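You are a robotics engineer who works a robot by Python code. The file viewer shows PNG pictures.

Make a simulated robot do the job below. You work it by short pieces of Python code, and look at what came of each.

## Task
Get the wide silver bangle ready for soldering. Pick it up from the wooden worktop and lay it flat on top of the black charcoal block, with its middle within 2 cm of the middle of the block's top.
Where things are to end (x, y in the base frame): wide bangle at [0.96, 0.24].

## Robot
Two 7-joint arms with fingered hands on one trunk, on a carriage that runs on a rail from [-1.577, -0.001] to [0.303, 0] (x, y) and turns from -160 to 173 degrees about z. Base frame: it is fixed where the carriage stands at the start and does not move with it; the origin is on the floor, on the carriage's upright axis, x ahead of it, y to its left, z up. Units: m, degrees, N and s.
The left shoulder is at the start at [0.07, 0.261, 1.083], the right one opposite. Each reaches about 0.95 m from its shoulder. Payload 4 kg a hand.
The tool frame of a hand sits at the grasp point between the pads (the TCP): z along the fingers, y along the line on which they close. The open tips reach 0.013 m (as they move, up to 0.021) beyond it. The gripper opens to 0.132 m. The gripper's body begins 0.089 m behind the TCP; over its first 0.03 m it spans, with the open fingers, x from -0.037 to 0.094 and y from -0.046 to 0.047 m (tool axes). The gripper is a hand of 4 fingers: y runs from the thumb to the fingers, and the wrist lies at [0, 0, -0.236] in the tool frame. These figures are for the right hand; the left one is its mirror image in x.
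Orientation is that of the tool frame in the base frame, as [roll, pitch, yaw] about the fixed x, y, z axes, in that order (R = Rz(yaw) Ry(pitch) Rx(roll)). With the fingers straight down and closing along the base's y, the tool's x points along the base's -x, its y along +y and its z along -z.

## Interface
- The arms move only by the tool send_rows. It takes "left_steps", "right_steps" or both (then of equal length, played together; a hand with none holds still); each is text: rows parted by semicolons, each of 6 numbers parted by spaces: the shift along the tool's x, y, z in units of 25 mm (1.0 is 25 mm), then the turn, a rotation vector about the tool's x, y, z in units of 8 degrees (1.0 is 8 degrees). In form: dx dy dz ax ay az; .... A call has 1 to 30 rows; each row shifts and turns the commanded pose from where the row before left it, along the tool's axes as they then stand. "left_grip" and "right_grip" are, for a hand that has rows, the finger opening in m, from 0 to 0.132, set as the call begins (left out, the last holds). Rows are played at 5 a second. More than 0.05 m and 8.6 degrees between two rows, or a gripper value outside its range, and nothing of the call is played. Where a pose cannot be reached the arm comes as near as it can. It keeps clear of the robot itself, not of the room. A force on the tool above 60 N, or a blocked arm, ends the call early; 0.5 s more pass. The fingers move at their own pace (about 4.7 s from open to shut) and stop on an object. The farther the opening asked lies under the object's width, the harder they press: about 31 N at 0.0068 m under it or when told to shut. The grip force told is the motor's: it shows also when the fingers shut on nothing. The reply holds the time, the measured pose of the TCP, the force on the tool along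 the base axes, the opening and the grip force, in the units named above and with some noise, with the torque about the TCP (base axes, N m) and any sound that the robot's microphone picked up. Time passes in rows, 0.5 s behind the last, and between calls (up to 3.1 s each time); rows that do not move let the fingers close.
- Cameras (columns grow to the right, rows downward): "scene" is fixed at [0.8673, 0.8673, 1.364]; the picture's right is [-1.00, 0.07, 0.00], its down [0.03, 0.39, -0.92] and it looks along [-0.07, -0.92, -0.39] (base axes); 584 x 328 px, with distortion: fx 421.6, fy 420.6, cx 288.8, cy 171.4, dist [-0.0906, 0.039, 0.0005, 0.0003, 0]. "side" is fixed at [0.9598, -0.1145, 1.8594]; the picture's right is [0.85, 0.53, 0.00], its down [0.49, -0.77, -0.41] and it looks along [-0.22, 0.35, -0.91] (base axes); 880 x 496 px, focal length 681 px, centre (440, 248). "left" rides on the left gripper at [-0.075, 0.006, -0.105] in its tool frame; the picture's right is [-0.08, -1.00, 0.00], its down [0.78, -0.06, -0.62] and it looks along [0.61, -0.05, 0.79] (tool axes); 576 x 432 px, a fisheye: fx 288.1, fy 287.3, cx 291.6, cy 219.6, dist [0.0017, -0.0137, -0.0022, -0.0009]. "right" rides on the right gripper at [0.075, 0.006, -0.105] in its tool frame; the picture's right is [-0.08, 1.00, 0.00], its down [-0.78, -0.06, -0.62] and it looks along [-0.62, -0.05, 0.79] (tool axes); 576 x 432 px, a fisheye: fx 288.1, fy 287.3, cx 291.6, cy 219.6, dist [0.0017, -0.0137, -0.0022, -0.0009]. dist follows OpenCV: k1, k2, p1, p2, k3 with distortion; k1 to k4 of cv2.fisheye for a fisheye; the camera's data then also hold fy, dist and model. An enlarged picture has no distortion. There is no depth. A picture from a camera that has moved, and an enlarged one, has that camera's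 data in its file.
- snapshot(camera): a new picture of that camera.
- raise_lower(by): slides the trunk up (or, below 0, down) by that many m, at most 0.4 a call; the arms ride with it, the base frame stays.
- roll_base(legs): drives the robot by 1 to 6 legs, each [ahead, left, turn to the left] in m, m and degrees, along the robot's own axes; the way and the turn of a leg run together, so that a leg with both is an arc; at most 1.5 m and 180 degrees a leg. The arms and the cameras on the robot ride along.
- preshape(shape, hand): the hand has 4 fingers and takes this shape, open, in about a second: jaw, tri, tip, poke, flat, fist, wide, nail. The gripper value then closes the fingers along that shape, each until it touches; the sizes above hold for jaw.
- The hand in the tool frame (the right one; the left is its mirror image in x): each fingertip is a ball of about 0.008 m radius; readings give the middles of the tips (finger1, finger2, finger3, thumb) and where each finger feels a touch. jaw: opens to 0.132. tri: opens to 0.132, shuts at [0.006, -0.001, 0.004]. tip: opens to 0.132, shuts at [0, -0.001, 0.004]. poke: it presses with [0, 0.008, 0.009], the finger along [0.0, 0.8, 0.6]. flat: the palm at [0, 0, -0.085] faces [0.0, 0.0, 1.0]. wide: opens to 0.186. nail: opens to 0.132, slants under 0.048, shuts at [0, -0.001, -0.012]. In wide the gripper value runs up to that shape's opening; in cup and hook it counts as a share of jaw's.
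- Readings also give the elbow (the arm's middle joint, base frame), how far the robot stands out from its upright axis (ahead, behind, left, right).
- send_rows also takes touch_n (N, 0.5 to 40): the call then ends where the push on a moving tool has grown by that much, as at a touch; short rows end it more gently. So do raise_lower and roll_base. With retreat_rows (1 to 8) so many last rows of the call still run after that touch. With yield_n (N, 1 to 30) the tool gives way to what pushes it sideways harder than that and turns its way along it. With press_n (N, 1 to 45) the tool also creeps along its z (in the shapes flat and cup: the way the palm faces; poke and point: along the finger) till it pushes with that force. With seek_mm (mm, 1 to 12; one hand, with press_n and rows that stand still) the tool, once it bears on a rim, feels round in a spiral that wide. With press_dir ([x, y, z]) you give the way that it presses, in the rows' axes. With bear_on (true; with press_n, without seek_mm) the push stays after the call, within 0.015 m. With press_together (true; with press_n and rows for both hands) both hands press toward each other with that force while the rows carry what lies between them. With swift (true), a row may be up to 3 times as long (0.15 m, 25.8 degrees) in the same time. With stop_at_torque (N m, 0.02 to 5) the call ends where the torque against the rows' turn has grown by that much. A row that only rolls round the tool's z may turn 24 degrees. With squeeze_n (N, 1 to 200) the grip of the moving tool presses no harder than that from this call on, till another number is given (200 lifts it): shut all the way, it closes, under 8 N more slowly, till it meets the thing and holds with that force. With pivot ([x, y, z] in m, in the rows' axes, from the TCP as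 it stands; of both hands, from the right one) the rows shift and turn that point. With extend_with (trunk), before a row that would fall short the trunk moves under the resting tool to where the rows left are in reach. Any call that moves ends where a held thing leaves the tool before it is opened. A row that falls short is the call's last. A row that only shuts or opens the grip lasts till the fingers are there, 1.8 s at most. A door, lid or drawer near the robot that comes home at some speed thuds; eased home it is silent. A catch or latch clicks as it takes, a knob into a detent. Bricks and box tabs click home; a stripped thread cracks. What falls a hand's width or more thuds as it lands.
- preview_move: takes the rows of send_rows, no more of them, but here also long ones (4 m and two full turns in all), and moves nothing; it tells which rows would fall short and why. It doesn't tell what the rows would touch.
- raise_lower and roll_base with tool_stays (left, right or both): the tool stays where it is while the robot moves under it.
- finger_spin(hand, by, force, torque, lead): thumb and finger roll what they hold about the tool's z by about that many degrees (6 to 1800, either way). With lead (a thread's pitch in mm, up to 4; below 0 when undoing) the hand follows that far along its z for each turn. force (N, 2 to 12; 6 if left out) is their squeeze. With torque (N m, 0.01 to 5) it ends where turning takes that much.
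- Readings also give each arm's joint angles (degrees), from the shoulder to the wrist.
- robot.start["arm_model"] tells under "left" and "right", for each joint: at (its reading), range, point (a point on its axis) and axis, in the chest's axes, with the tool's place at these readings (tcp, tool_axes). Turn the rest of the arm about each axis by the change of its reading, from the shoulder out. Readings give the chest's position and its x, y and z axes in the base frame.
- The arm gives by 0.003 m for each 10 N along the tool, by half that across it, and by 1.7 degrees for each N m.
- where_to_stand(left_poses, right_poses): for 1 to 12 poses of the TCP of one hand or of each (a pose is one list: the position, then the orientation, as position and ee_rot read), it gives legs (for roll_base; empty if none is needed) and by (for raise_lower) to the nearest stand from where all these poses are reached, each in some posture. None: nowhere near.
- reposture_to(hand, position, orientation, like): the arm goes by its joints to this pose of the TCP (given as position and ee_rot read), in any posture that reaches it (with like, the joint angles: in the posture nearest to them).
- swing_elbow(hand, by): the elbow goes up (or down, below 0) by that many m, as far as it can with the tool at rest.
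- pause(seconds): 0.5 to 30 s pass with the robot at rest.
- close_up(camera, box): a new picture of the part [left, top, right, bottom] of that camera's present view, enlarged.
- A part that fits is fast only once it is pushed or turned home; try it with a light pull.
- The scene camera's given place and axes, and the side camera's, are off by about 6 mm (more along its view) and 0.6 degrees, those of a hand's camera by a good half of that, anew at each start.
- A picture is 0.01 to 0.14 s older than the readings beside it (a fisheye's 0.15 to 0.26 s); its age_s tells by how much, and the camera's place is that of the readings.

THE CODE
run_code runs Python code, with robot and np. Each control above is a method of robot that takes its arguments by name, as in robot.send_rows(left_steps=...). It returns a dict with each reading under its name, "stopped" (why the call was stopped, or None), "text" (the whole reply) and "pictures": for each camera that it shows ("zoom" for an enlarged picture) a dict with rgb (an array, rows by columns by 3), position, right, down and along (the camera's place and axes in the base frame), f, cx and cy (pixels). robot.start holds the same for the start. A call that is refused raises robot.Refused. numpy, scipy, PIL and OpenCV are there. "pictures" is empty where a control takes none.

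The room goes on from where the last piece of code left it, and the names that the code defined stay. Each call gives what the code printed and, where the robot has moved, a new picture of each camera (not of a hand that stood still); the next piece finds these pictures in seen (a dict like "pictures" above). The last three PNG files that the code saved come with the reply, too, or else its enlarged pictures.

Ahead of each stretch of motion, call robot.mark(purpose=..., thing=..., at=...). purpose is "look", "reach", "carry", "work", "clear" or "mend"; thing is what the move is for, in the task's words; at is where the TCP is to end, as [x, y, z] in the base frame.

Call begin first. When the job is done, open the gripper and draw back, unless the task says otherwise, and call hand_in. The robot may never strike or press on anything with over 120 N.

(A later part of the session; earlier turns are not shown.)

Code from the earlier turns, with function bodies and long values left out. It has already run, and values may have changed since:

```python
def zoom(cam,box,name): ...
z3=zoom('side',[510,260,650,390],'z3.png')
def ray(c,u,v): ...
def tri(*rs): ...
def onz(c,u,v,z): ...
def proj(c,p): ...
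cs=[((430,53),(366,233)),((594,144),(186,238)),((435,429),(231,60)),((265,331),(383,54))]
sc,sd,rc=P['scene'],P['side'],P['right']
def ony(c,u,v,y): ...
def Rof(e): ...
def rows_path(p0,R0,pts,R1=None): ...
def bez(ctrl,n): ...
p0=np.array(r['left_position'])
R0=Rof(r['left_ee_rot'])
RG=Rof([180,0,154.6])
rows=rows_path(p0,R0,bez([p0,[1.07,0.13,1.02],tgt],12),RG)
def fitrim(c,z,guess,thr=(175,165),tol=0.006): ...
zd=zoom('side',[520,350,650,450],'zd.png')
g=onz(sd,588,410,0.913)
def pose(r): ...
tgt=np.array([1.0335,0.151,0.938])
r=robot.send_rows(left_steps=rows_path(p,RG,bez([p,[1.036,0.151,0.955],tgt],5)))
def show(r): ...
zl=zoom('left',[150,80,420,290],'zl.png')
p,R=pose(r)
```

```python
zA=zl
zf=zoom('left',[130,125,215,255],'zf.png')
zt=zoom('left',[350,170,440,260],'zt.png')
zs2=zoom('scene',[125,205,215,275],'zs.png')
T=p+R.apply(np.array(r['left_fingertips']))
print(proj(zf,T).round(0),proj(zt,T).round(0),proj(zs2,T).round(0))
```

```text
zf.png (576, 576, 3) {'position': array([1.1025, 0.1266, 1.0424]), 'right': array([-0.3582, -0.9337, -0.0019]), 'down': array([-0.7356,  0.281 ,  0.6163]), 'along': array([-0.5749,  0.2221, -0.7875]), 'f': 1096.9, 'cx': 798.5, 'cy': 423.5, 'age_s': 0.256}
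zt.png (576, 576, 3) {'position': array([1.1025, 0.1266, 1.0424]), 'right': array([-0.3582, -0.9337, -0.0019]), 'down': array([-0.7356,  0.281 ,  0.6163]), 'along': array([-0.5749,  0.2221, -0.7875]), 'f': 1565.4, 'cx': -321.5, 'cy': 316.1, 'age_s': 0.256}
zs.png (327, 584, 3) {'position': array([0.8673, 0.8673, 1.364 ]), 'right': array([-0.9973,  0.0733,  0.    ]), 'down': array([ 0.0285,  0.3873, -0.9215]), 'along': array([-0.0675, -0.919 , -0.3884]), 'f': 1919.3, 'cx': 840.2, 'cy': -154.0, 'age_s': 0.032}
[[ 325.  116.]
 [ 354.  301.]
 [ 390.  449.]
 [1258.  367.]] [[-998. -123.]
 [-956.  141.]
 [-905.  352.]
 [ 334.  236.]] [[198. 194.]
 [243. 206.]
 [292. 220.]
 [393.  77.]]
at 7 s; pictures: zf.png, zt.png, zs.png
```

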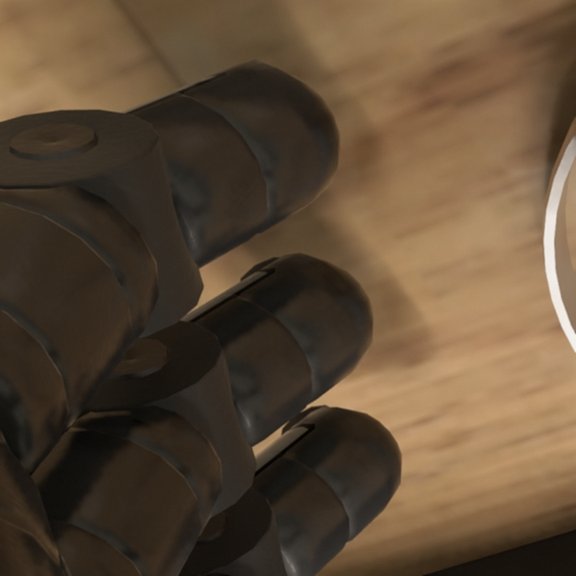

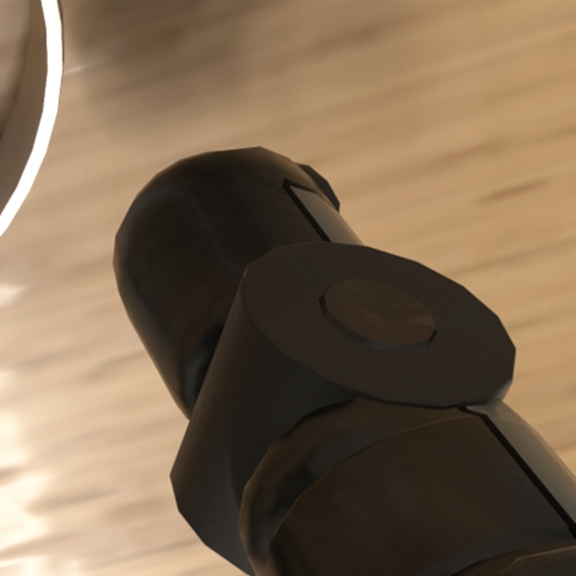

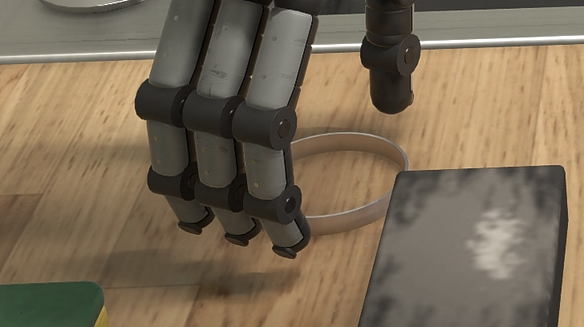

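```python
robot.mark(purpose="reach",thing="wide silver bangle",at=[1.034,0.1445,0.922])
pts=[[1.0343,0.147,0.9348],[1.034,0.145,0.9312],[1.034,0.1445,0.928]]+[[1.034,0.1445,0.928-0.0012*i] for i in range(1,14)]
r=robot.send_rows(left_steps=rows_path(p,RG,pts),touch_n=2.5)
print(r['text'])
zl=zoom('left',[130,100,430,320],'zl.png')
zs2=zoom('scene',[125,205,215,275],'zs.png')
```

```text
clock: 9.0
left_position: [1.0344, 0.1443, 0.9258]
left_ee_rot: [179.9, 0.0, 154.6]
left_ft_force: [0.3, -0.2, 0.1]
left_ft_torque: [-0.01, -0.02, 0.02]
left_grip_width: 0.0893
left_grip_force: 0.1
left_shape: jaw
left_fingertips: [[-0.0228, 0.0528, 0.0053], [-0.0002, 0.0536, 0.0051], [0.0228, 0.0527, 0.0052], [-0.0004, -0.0537, 0.0031]]
left_joint angles: [111.6, 56.3, -112.8, 72.0, -77.4, 89.4, -76.7]
left_elbow: [0.7992, 0.3767, 1.1567]
right_position: [0.8506, -0.4028, 1.1997]
right_ee_rot: [-179.9, -0.1, 154.4]
right_ft_force: [0.4, -0.3, 0.3]
right_ft_torque: [0.02, -0.02, -0.02]
right_grip_width: 0.1319
right_grip_force: 0.1
right_shape: jaw
right_fingertips: [[0.023, 0.0739, 0.0038], [0.0002, 0.0743, 0.0056], [-0.0234, 0.0737, 0.0053], [-0.0001, -0.0754, 0.004]]
right_joint angles: [123.1, 0.7, -93.4, 34.7, 112.4, -115.1, -51.9]
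right_elbow: [0.5428, -0.3762, 1.2849]
left joints allow a turn about the tool's z of: [90.0, -250.0]
trunk travel left (down, up): [-0.561, 0.379]
robot x, y, heading: [0.3012, 0.0011, -25.3]
stands out: [0.723, 1.934, 0.629, 1.007]
chest position: [0.2974, 0.0, 1.0843]
chest axes: [[0.903, -0.4296, 0.0001], [0.4296, 0.903, 0.0001], [-0.0001, 0.0, 1.0]]
stopped in row 8 (left hand): the force on the tool changed by as much as was asked; the commanded pose now lies on the row's line, as far along as the tool got
zl.png (576, 576, 3) {'position': array([1.1024, 0.1183, 1.0287]), 'right': array([-0.3576, -0.9339, -0.0012]), 'down': array([-0.735 ,  0.2806,  0.6172]), 'along': array([-0.5761,  0.2215, -0.7868]), 'f': 466.3, 'cx': 315.4, 'cy': 308.7, 'age_s': 0.242}
zs.png (327, 584, 3) {'position': array([0.8673, 0.8673, 1.364 ]), 'right': array([-0.9973,  0.0733,  0.    ]), 'down': array([ 0.0285,  0.3873, -0.9215]), 'along': array([-0.0675, -0.919 , -0.3884]), 'f': 1919.3, 'cx': 840.2, 'cy': -154.0, 'age_s': 0.051}
at 9 s; pictures: scene, left, side, zl.png, zs.png
```

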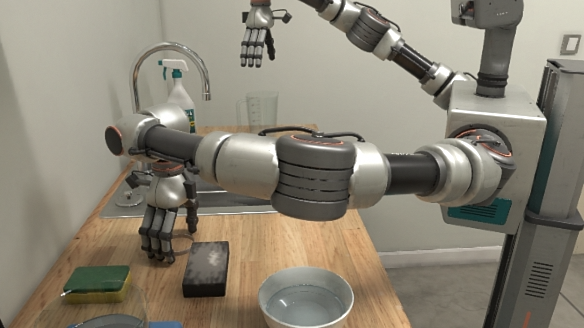

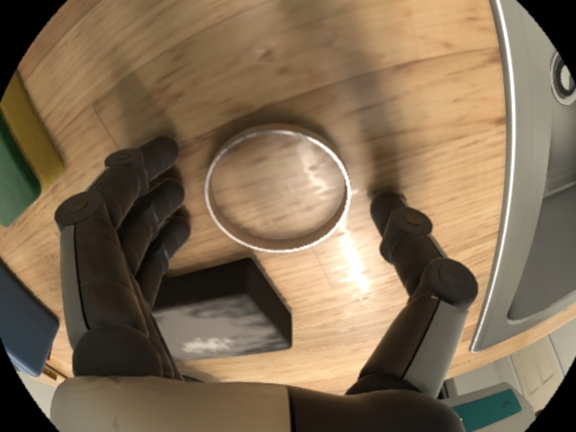

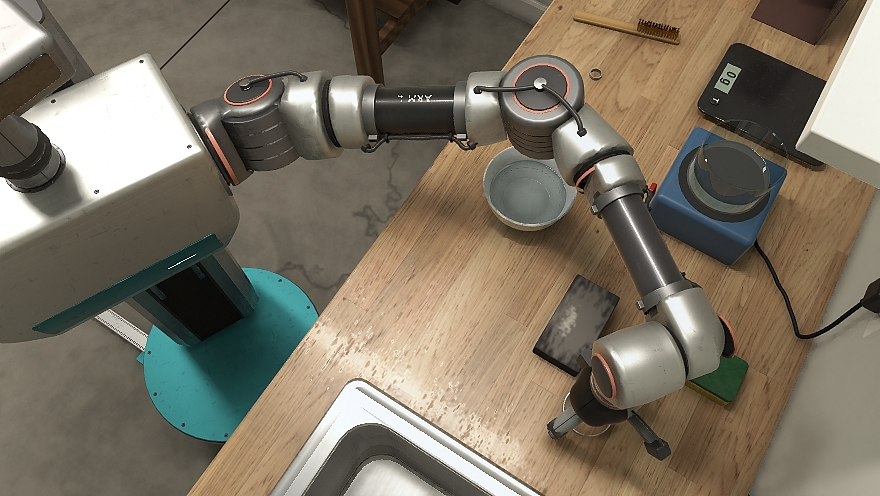

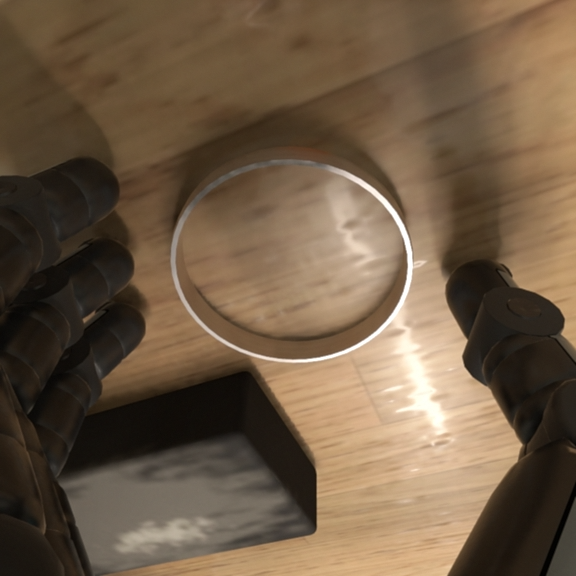

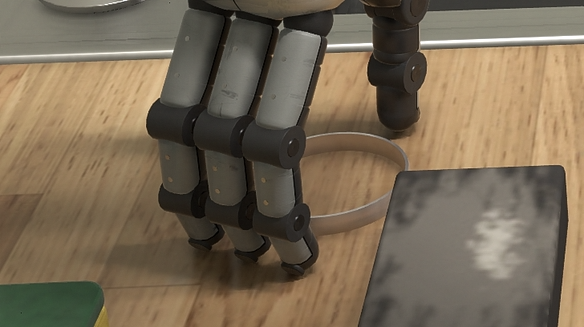

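```python
from scipy.optimize import least_squares
obs=[(zf,0,(262,140)),(zf,1,(305,320)),(zf,2,(342,465)),(zt,3,(226,258))]
Rcal=R
def res(x):
    return np.concatenate([(proj(c,T[i]-Rcal.apply(x))[0]-uv)/c['f']*130 for c,i,uv in obs])
s=least_squares(res,np.zeros(3));dcam=s.x;print(dcam.round(4),s.fun.round(2))
p,R=pose(r)
def cal(c,R):
    c=dict(c);c['position']=c['position']+R.apply(dcam);return c
for z in (0.915,0.917,0.919,0.921):
    c,rad,n=fitrim(cal(zl,R),z,[1.034,0.1445],thr=(190,170));print(z,c,rad,n,R.inv().apply(np.r_[c,z]-p).round(4))
zz=zoom('scene',[165,215,210,250],'zs.png')
zz2=zoom('scene',[135,238,185,272],'zs2.png')
```

```text
[-0.0041 -0.0075 -0.0015] [ 0.48  0.2  -0.55 -0.04 -0.1  -0.33  0.11  0.13]
0.915 [1.0323 0.1443] 0.0349 1788 [ 0.0019 -0.0009  0.0108]
0.917 [1.0335 0.1437] 0.0343 1794 [ 0.0006 -0.0009  0.0088]
0.919 [1.0347 0.1431] 0.0337 1797 [-0.0008 -0.001   0.0068]
0.921 [1.036  0.1425] 0.0331 1799 [-0.0022 -0.0009  0.0048]
zs.png (327, 584, 3) {'position': array([0.8673, 0.8673, 1.364 ]), 'right': array([-0.9973,  0.0733,  0.    ]), 'down': array([ 0.0285,  0.3873, -0.9215]), 'along': array([-0.0675, -0.919 , -0.3884]), 'f': 3857.6, 'cx': 1226.7, 'cy': -401.3, 'age_s': 0.051}
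zs2.png (327, 584, 3) {'position': array([0.8673, 0.8673, 1.364 ]), 'right': array([-0.9973,  0.0733,  0.    ]), 'down': array([ 0.0285,  0.3873, -0.9215]), 'along': array([-0.0675, -0.919 , -0.3884]), 'f': 3925.8, 'cx': 1507.3, 'cy': -626.6, 'age_s': 0.051}
at 9 s; pictures: zs.png, zs2.png
```

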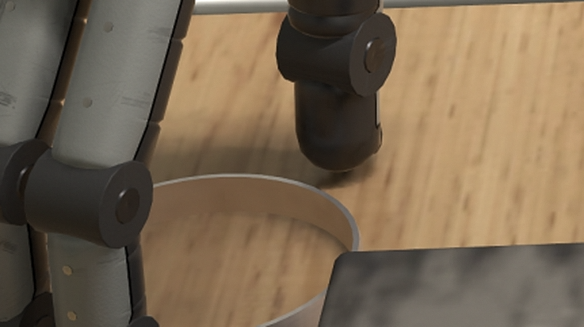

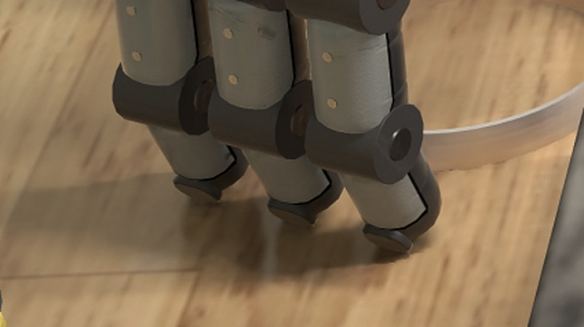

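```python
robot.mark(purpose="reach",thing="wide silver bangle",at=[1.034,0.144,0.923])
r=robot.send_rows(left_steps='0 0 0.03 -0.09 0 0; 0 0 0.02 -0.085 0 0; 0 0 0 0 0 0',press_n=3)
show(r)
r=robot.send_rows(left_steps='0 0 0 0 0 0; 0 0 0 0 0 0',left_grip=0.0,squeeze_n=7,press_n=3)
show(r)
zl=zoom('left',[130,100,430,320],'zl.png')
zs2=zoom('scene',[125,205,215,275],'zs.png')
```

```text
{'stopped': None, 'clock': 9.7, 'left_position': [1.0338, 0.1454, 0.9245], 'left_ee_rot': [179.1, 0.3, 154.6], 'left_ft_force': [0.9, -0.2, 4.8], 'left_ft_torque': [-0.16, 0.09, 0.0], 'left_grip_width': 0.0893, 'left_grip_force': 0.1, 'left_shape': 'jaw', 'left_fingertips': [[-0.0228, 0.0528, 0.0053], [-0.0002, 0.0536, 0.0051], [0.0228, 0.0527, 0.0052], [-0.0004, -0.0537, 0.0031]], 'left_touch': [None, None, None, [0.0008, -0.0612, 0.0135]], 'left_joint angles': [111.7, 56.1, -112.9, 72.5, -78.2, 89.3, -76.1], 'left_elbow': [0.7975, 0.3768, 1.1567], "left joints allow a turn about the tool's z of": [90.0, -250.0]}
{'stopped': None, 'clock': 12.3, 'left_position': [1.0335, 0.145, 0.925], 'left_ee_rot': [179.0, 0.2, 154.6], 'left_ft_force': [0.3, -0.6, 2.4], 'left_mean force': [0.0, -0.32, 2.57], 'left_ft_torque': [-0.12, 0.01, 0.01], 'left_grip_width': 0.0611, 'left_grip_force': 7.6, 'left_shape': 'jaw', 'left_fingertips': [[-0.0229, 0.0306, 0.0057], [-0.0002, 0.0377, 0.0048], [0.0229, 0.0305, 0.0045], [0.0, -0.0459, 0.0027]], 'left_touch': [[-0.02, 0.0251, 0.0061], [0.0014, 0.0318, 0.006], [0.0181, 0.0262, 0.0061], [0.0003, -0.0428, 0.0078]], 'left_joint angles': [111.8, 56.1, -112.9, 72.6, -78.3, 89.5, -76.0], 'left_elbow': [0.7948, 0.3772, 1.1573], "left joints allow a turn about the tool's z of": [90.0, -250.0]}
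zl.png (576, 576, 3) {'position': array([1.1018, 0.1163, 1.0285]), 'right': array([-0.3581, -0.9335, -0.0187]), 'down': array([-0.7413,  0.272 ,  0.6137]), 'along': array([-0.5678,  0.2336, -0.7893]), 'f': 466.3, 'cx': 315.4, 'cy': 308.7, 'age_s': 0.239}
zs.png (327, 584, 3) {'position': array([0.8673, 0.8673, 1.364 ]), 'right': array([-0.9973,  0.0733,  0.    ]), 'down': array([ 0.0285,  0.3873, -0.9215]), 'along': array([-0.0675, -0.919 , -0.3884]), 'f': 1919.3, 'cx': 840.2, 'cy': -154.0, 'age_s': 0.048}
at 12 s; pictures: scene, left, side, zl.png, zs.png
```

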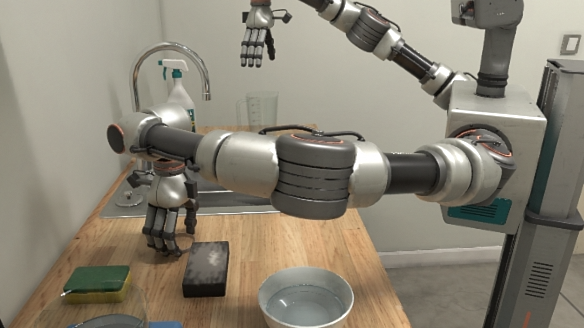

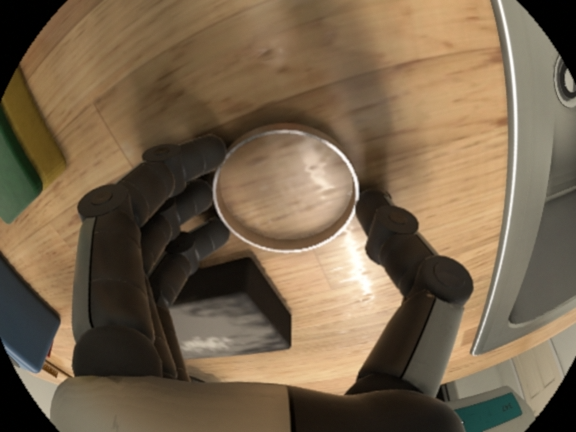

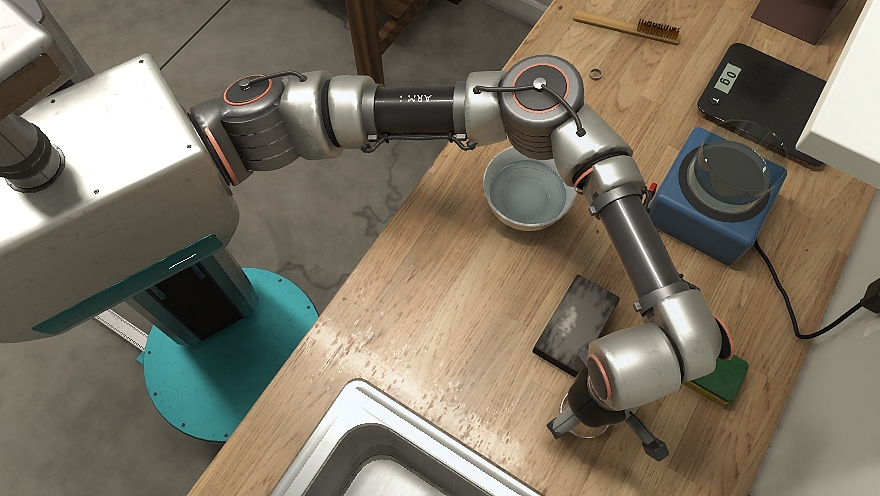

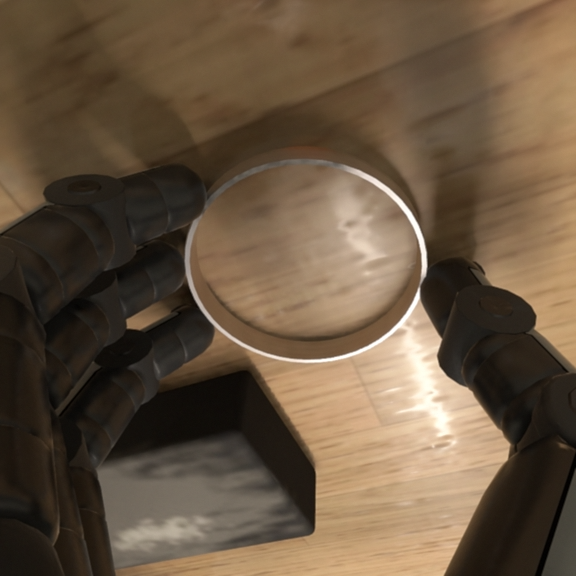

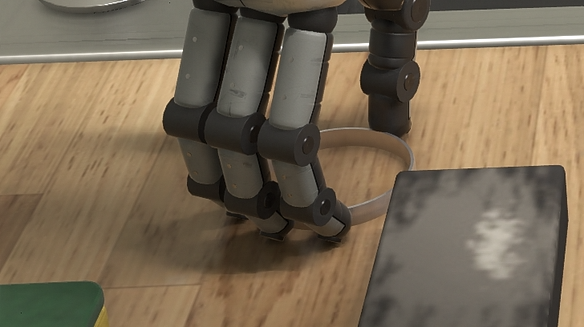

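```python
robot.mark(purpose="carry",thing="wide silver bangle",at=[0.964,0.245,0.955])
p,R=pose(r)
pts=[p+[0,0,h] for h in (0.003,0.008,0.015,0.023,0.031,0.039,0.046,0.051)]
r=robot.send_rows(left_steps=rows_path(p,R,pts))
show(r)
zl=zoom('left',[130,100,430,370],'zl.png')
zs2=zoom('scene',[125,180,245,300],'zs.png')
p,R=pose(r)
for dz in (0.005,0.007,0.009):
    z=p[2]-dz
    c,rad,n=fitrim(cal(zl,R),z,p[:2]-[0.002,0.004],thr=(190,170));print(z,c,rad,n,(np.r_[c,z]-p).round(4))
```

```text
{'stopped': None, 'clock': 14.3, 'left_position': [1.0336, 0.1439, 0.9737], 'left_ee_rot': [178.8, 0.1, 154.7], 'left_ft_force': [0.6, 0.3, 0.0], 'left_ft_torque': [-0.01, 0.03, -0.03], 'left_grip_width': 0.0611, 'left_grip_force': 6.7, 'left_shape': 'jaw', 'left_fingertips': [[-0.0222, 0.031, 0.0054], [-0.0002, 0.0377, 0.0048], [0.0229, 0.0305, 0.0045], [0.0, -0.0459, 0.0027]], 'left_touch': [[-0.0204, 0.0251, 0.0054], [0.0011, 0.0301, 0.0063], [0.0198, 0.0267, 0.0044], [-0.0009, -0.0391, 0.0045]], 'left_joint angles': [115.3, 54.9, -111.1, 70.2, -77.7, 95.0, -76.8], 'left_elbow': [0.7966, 0.3748, 1.1761], "left joints allow a turn about the tool's z of": [90.0, -250.0]}
zl.png (576, 576, 3) {'position': array([1.1017, 0.1155, 1.0788]), 'right': array([-0.3581, -0.9335, -0.0196]), 'down': array([-0.7421,  0.2717,  0.6127]), 'along': array([-0.5666,  0.2339, -0.7901]), 'f': 445.1, 'cx': 315.7, 'cy': 252.2, 'age_s': 0.237}
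zs.png (327, 584, 3) {'position': array([0.8673, 0.8673, 1.364 ]), 'right': array([-0.9973,  0.0733,  0.    ]), 'down': array([ 0.0285,  0.3873, -0.9215]), 'along': array([-0.0675, -0.919 , -0.3884]), 'f': 1122.4, 'cx': 572.9, 'cy': -23.0, 'age_s': 0.046}
0.9687 [1.033 0.138] 0.0333 1635 [-0.0006 -0.0059 -0.005 ]
0.9667 [1.0322 0.1388] 0.0341 1752 [-0.0014 -0.0051 -0.007 ]
0.9647 [1.0313 0.1395] 0.0348 1819 [-0.0023 -0.0044 -0.009 ]
at 14 s; pictures: scene, left, side, zl.png, zs.png
```

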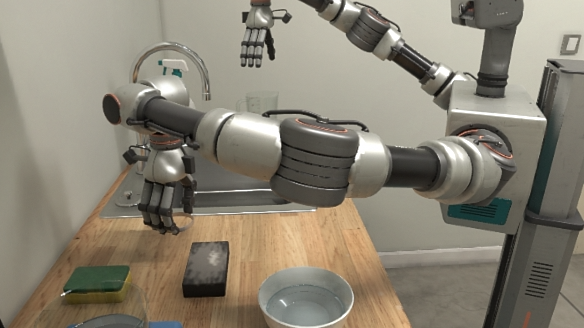

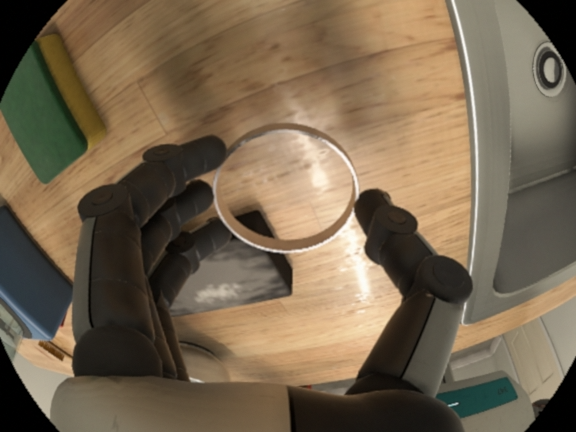

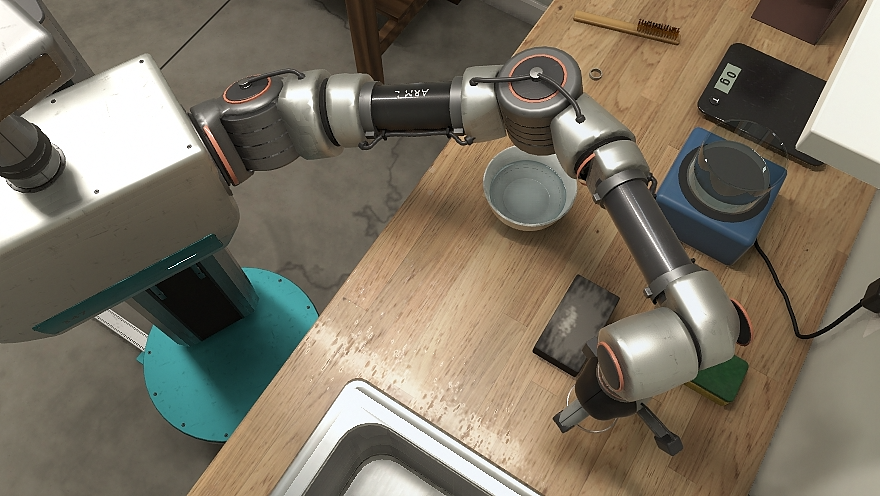

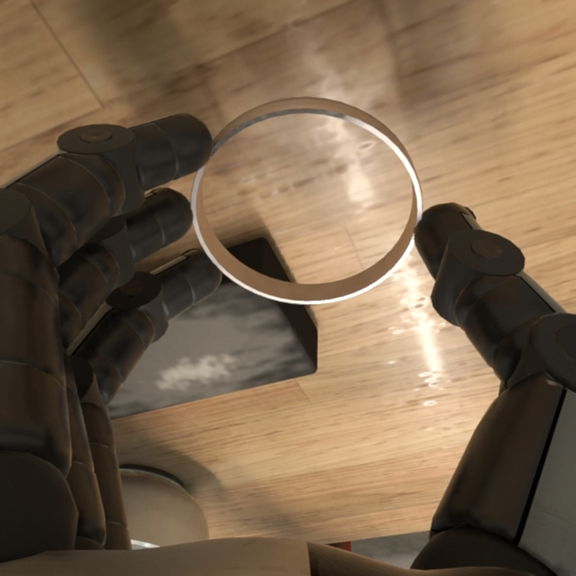

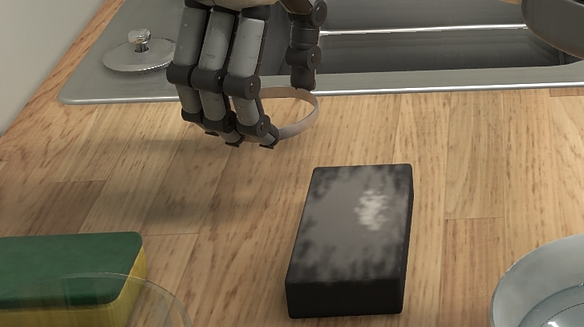

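```python
robot.mark(purpose="carry",thing="wide silver bangle",at=[0.965,0.2454,0.955])
tgt=np.array([0.965,0.2454,0.966])
r=robot.send_rows(left_steps=rows_path(p,R,bez([p,p+[-0.01,0.015,0.012],tgt+[0,0,0.022],tgt],10)))
show(r)
p,R=pose(r)
zl=zoom('left',[130,80,440,320],'zl.png')
zs2=zoom('scene',[155,215,260,305],'zs.png')
zd=zoom('side',[510,260,650,390],'zd.png')
```

```text
{'stopped': None, 'clock': 16.7, 'left_position': [0.9645, 0.245, 0.9668], 'left_ee_rot': [178.8, 0.1, 154.7], 'left_ft_force': [0.1, 0.5, 0.0], 'left_ft_torque': [0.02, -0.02, -0.01], 'left_grip_width': 0.0611, 'left_grip_force': 7.0, 'left_shape': 'jaw', 'left_fingertips': [[-0.0222, 0.031, 0.0054], [-0.0002, 0.0377, 0.0048], [0.0229, 0.0305, 0.0045], [0.0, -0.0459, 0.0027]], 'left_touch': [[-0.0209, 0.0257, 0.0055], [0.0011, 0.0315, 0.0059], [0.0189, 0.0265, 0.0049], [-0.0001, -0.0395, 0.0051]], 'left_joint angles': [122.5, 73.8, -112.2, 88.2, -82.7, 99.6, -76.8], 'left_elbow': [0.7269, 0.4708, 1.1454], "left joints allow a turn about the tool's z of": [90.0, -250.0]}
zl.png (576, 576, 3) {'position': array([1.0322, 0.2181, 1.0709]), 'right': array([-0.3577, -0.9336, -0.0199]), 'down': array([-0.7421,  0.2713,  0.613 ]), 'along': array([-0.5668,  0.234 , -0.7898]), 'f': 435.6, 'cx': 303.4, 'cy': 329.4, 'age_s': 0.23}
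zs.png (327, 584, 3) {'position': array([0.8673, 0.8673, 1.364 ]), 'right': array([-0.9973,  0.0733,  0.    ]), 'down': array([ 0.0285,  0.3873, -0.9215]), 'along': array([-0.0675, -0.919 , -0.3884]), 'f': 1491.9, 'cx': 583.9, 'cy': -154.9, 'age_s': 0.04}
zd.png (496, 880, 3) {'position': array([ 0.9598, -0.1145,  1.8594]), 'right': array([0.8455, 0.5339, 0.    ]), 'down': array([ 0.4867, -0.7707, -0.4112]), 'along': array([-0.2196,  0.3477, -0.9115]), 'f': 2599.7, 'cx': -94.2, 'cy': -45.8, 'age_s': 0.026}
at 17 s; pictures: scene, left, side, zl.png, zs.png, zd.png
```

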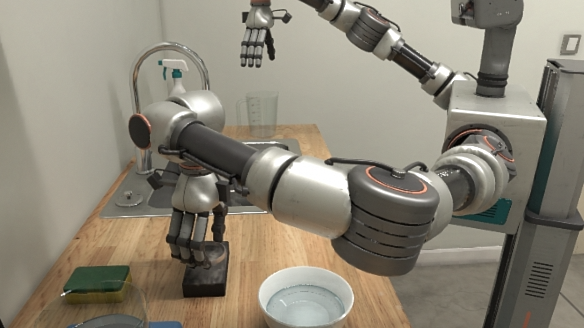

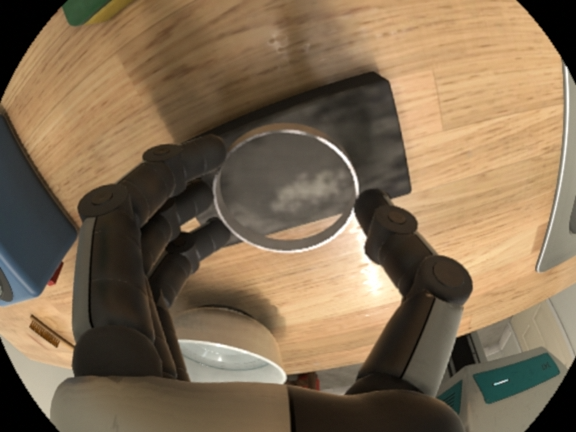

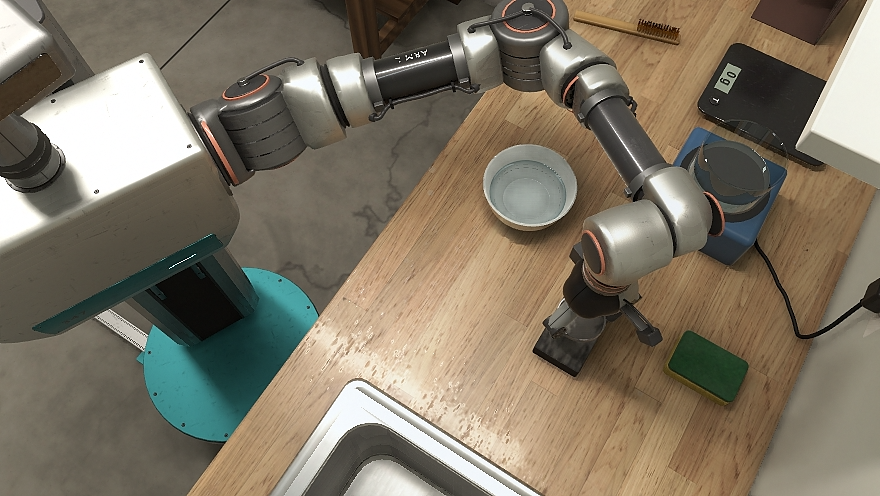

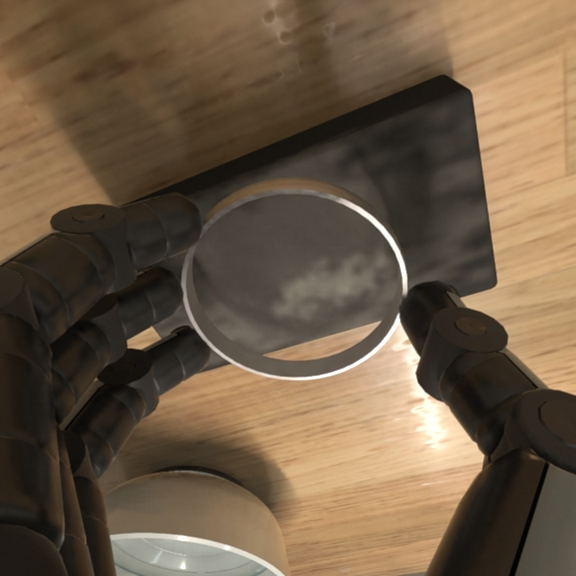

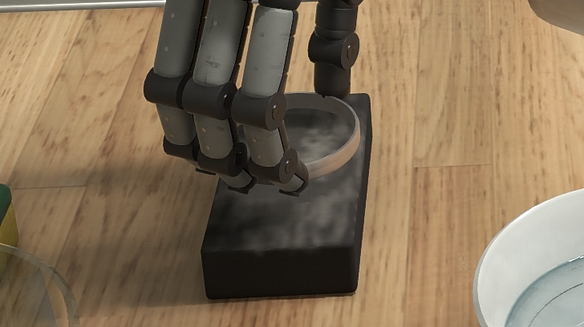

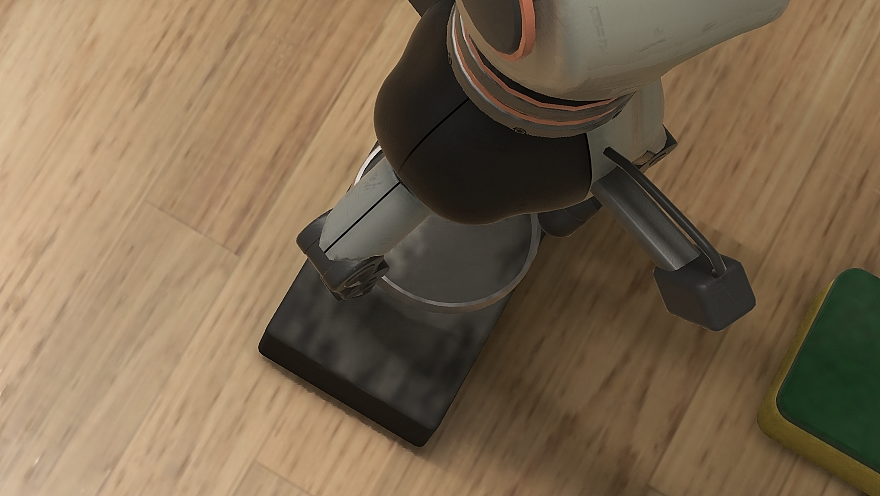

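```python
c=cal(zl,R)
a,b=onz(c,471,90,0.939),onz(c,497,287,0.939)
print(a,b,onz(c,210,368,0.939),onz(c,155,330,0.939))
bc=np.array([(a[0]+b[0])/2,(a[1]+b[1])/2+0.065])
rc_,rad,n=fitrim(c,p[2]-0.0068,p[:2]-[0.001,0.005],thr=(150,140));print('block',bc,'ring',rc_,rad,n)
d=bc-rc_;print(d)
assert np.linalg.norm(d)<0.006
robot.mark(purpose="carry",thing="wide silver bangle",at=[p[0]+d[0],p[1]+d[1],0.955])
pts=[p+[d[0]/2,d[1]/2,-0.004],p+[d[0],d[1],-0.0075]]+[p+[d[0],d[1],-0.0075-0.001*i] for i in range(1,12)]
r=robot.send_rows(left_steps=rows_path(p,R,pts),touch_n=2)
show(r)
zl=zoom('left',[130,80,440,320],'zl.png')
zs2=zoom('scene',[155,215,260,305],'zs.png')
```

```text
[0.99787756 0.1773269  0.939     ] [0.93124672 0.17736074 0.939     ] [0.93141149 0.29306727 0.939     ] [0.95673752 0.30367777 0.939     ]
block [0.96456214 0.24234382] ring [0.9637 0.2411] 0.0341 1864
[0.00086214 0.00124382]
{'stopped': "stopped in row 9 (left hand): the force on the tool changed by as much as was asked; the commanded pose now lies on the row's line, as far along as the tool got", 'clock': 19.0, 'left_position': [0.9657, 0.2475, 0.9546], 'left_ee_rot': [178.9, 0.1, 154.7], 'left_ft_force': [-0.3, 0.9, 0.4], 'left_ft_torque': [-0.04, 0.02, 0.01], 'left_grip_width': 0.0611, 'left_grip_force': 7.3, 'left_shape': 'jaw', 'left_fingertips': [[-0.0222, 0.031, 0.0054], [-0.0002, 0.0377, 0.0048], [0.0229, 0.0305, 0.0045], [0.0, -0.0459, 0.0027]], 'left_touch': [[-0.02, 0.0244, 0.006], [0.0012, 0.031, 0.0067], [0.0192, 0.0256, 0.0048], [-0.0011, -0.0403, 0.0052]], 'left_joint angles': [121.3, 74.3, -112.3, 88.5, -83.2, 98.3, -77.0], 'left_elbow': [0.7284, 0.4731, 1.1423], "left joints allow a turn about the tool's z of": [90.0, -250.0]}
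zl.png (576, 576, 3) {'position': array([1.0337, 0.2205, 1.0595]), 'right': array([-0.3574, -0.9338, -0.0197]), 'down': array([-0.742 ,  0.271 ,  0.6132]), 'along': array([-0.5673,  0.2337, -0.7896]), 'f': 435.6, 'cx': 303.4, 'cy': 329.4, 'age_s': 0.24}
zs.png (327, 584, 3) {'position': array([0.8673, 0.8673, 1.364 ]), 'right': array([-0.9973,  0.0733,  0.    ]), 'down': array([ 0.0285,  0.3873, -0.9215]), 'along': array([-0.0675, -0.919 , -0.3884]), 'f': 1491.9, 'cx': 583.9, 'cy': -154.9, 'age_s': 0.049}
at 19 s; pictures: scene, left, side, zl.png, zs.png
```

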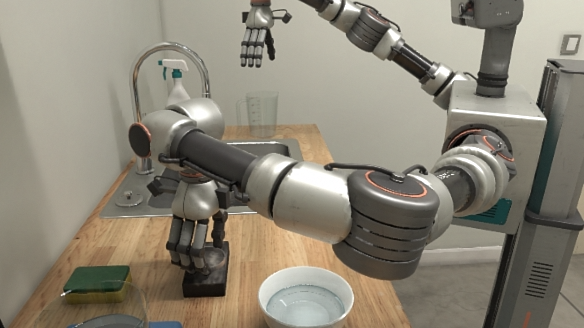

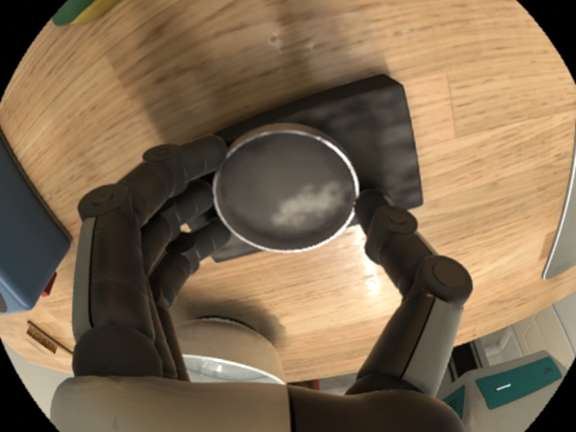

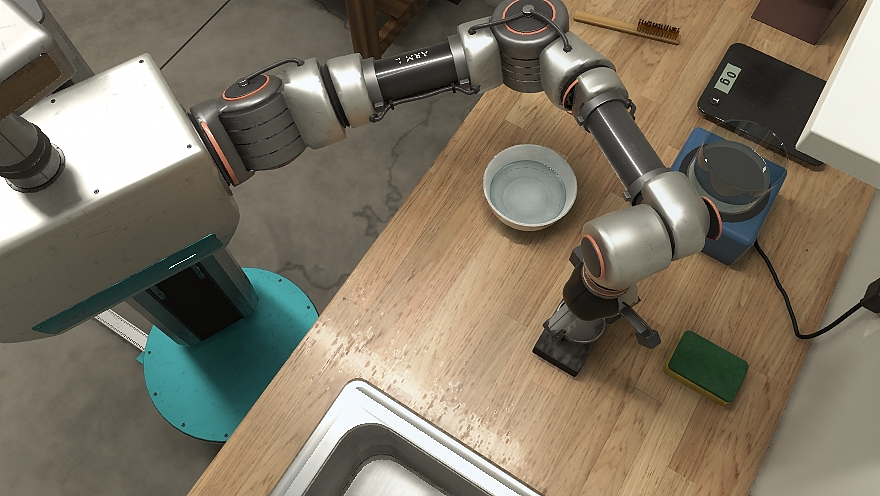

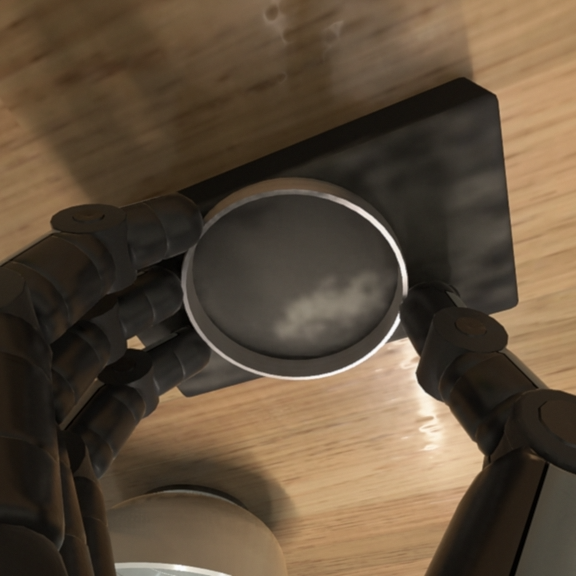

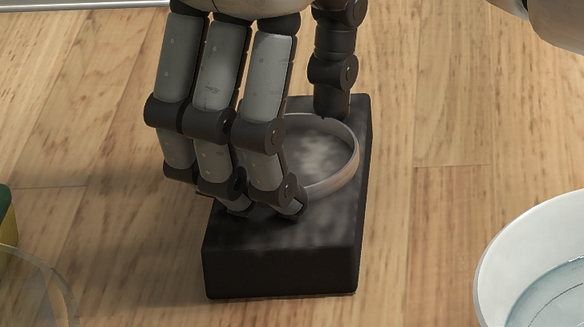

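```python
p,R=pose(r)
end=np.array([0.92,0.15,1.11])
robot.mark(purpose="clear",thing="wide silver bangle",at=list(end))
r=robot.send_rows(left_steps=rows_path(p,R,[p+[0,0,0.0004*i] for i in range(1,5)]),left_grip=0.095)
show(r)
if r['left_grip_width']>0.074 and not r['stopped']:
    p,R=pose(r)
    r=robot.send_rows(left_steps=rows_path(p,R,bez([p,p+[0,0,0.07],p+[0,0,0.12],end],10)),left_grip=0.132)
    show(r)
zs2=zoom('scene',[160,228,255,305],'zs.png')
zd=zoom('side',[510,260,650,390],'zd.png')
```

```text
{'stopped': None, 'clock': 21.5, 'left_position': [0.9659, 0.2463, 0.9558], 'left_ee_rot': [178.8, 0.1, 154.7], 'left_ft_force': [-0.5, 0.5, -0.1], 'left_ft_torque': [-0.01, 0.01, 0.01], 'left_grip_width': 0.0962, 'left_grip_force': 0.0, 'left_shape': 'jaw', 'left_fingertips': [[-0.0232, 0.055, 0.0043], [0.0001, 0.0551, 0.0052], [0.0231, 0.0549, 0.0061], [0.0003, -0.058, 0.0033]], 'left_joint angles': [121.3, 74.2, -112.2, 88.4, -83.2, 98.4, -77.0], 'left_elbow': [0.7284, 0.4731, 1.1423], "left joints allow a turn about the tool's z of": [90.0, -250.0]}
{'stopped': None, 'clock': 23.9, 'left_position': [0.9174, 0.1499, 1.1093], 'left_ee_rot': [178.6, 0.0, 154.6], 'left_ft_force': [0.0, 0.5, 0.1], 'left_ft_torque': [0.01, 0.01, -0.04], 'left_grip_width': 0.1314, 'left_grip_force': 0.0, 'left_shape': 'jaw', 'left_fingertips': [[-0.0227, 0.0738, 0.0036], [-0.0011, 0.0743, 0.0052], [0.0227, 0.0743, 0.0063], [-0.0002, -0.0757, 0.0036]], 'left_joint angles': [133.2, 58.8, -109.5, 85.5, -70.9, 110.1, -64.0], 'left_elbow': [0.7511, 0.4107, 1.226], "left joints allow a turn about the tool's z of": [110.0, -240.0]}
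zs.png (327, 584, 3) {'position': array([0.8673, 0.8673, 1.364 ]), 'right': array([-0.9973,  0.0733,  0.    ]), 'down': array([ 0.0285,  0.3873, -0.9215]), 'along': array([-0.0675, -0.919 , -0.3884]), 'f': 1740.9, 'cx': 632.4, 'cy': -235.1, 'age_s': 0.053}
zd.png (496, 880, 3) {'position': array([ 0.9598, -0.1145,  1.8594]), 'right': array([0.8455, 0.5339, 0.    ]), 'down': array([ 0.4867, -0.7707, -0.4112]), 'along': array([-0.2196,  0.3477, -0.9115]), 'f': 2599.7, 'cx': -94.2, 'cy': -45.8, 'age_s': 0.04}
at 24 s; pictures: scene, left, side, zs.png, zd.png
```

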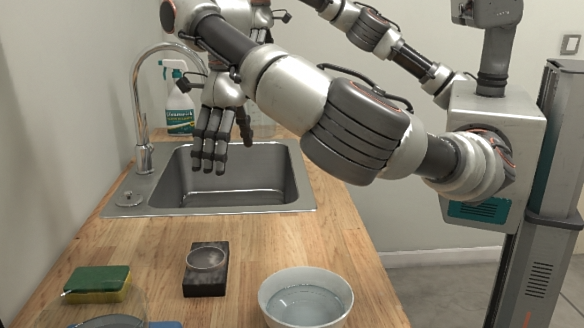

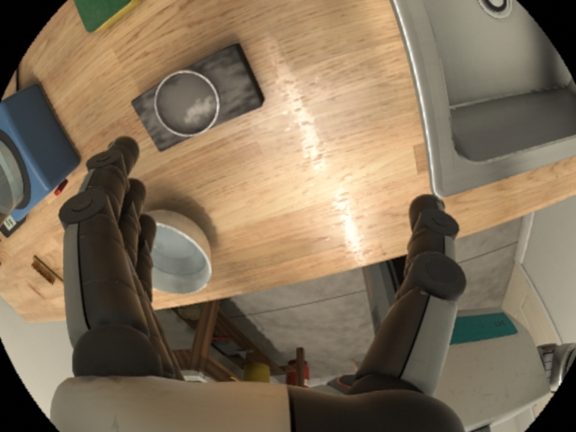

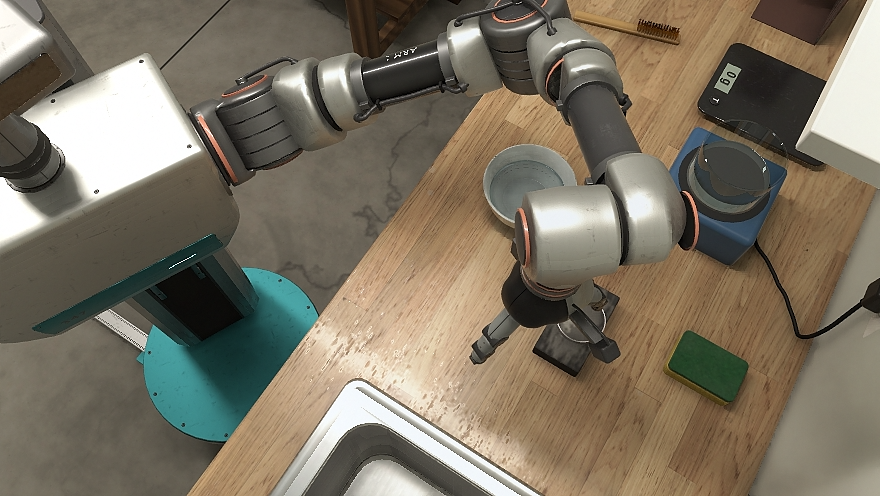

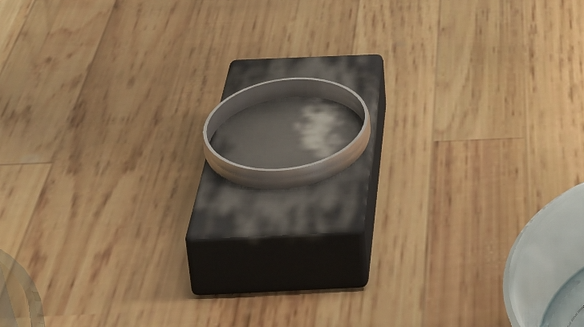

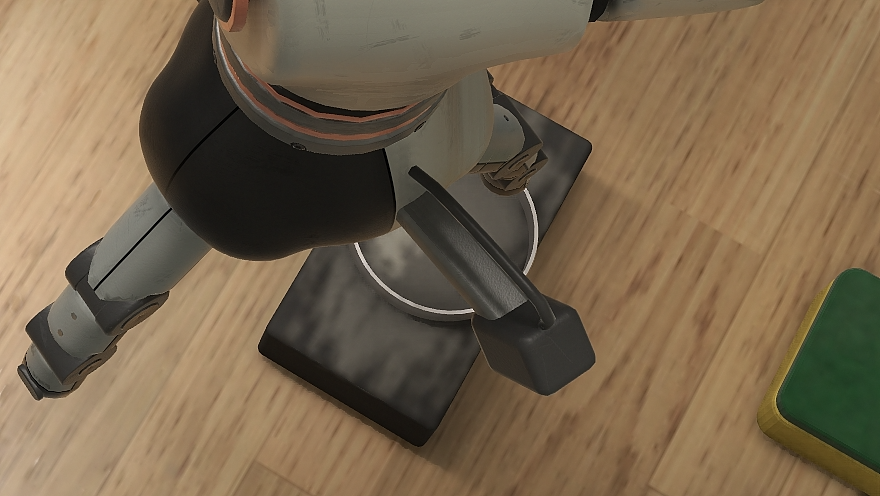

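```python
bc=np.mean([onz(z3,*a,0.939) for a,b in cs],0)
c,rad,n=fitrim(zd,0.948,bc[:2]+[0.002,0.002]);print('side: block',bc.round(4),'bangle',c,rad,n,'offset',np.linalg.norm(c-bc[:2]).round(4))
zl=zoom('left',[120,30,280,160],'zl.png')
p,R=pose(r);print('hand cam',fitrim(cal(zl,R),0.948,[0.966,0.243],thr=(160,150)))
```

```text
side: block [0.9639 0.244  0.939 ] bangle [0.9652 0.247 ] 0.0337 472 offset 0.0032
zl.png (576, 576, 3) {'position': array([0.9861, 0.1208, 1.2133]), 'right': array([-0.3573, -0.9337, -0.0245]), 'down': array([-0.7433,  0.2683,  0.6128]), 'along': array([-0.5657,  0.2371, -0.7898]), 'f': 721.6, 'cx': 605.2, 'cy': 699.1, 'age_s': 0.244}
hand cam (array([0.9644, 0.239 ]), np.float64(0.0337), 1578)
at 24 s; pictures: zl.png
```

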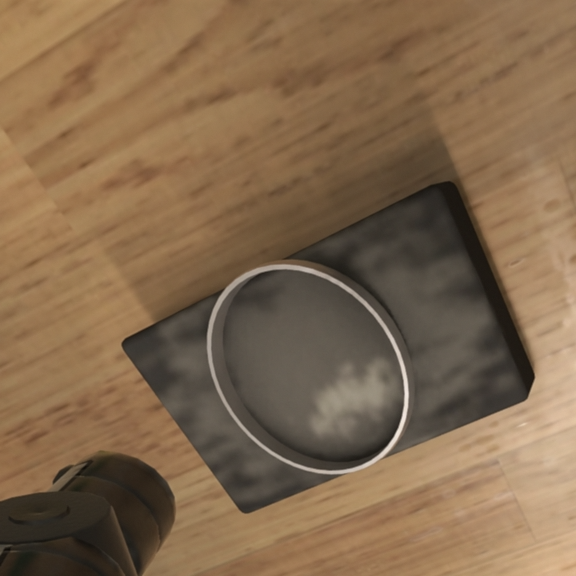

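Request:
hand_in()

```text
Handed in.
```

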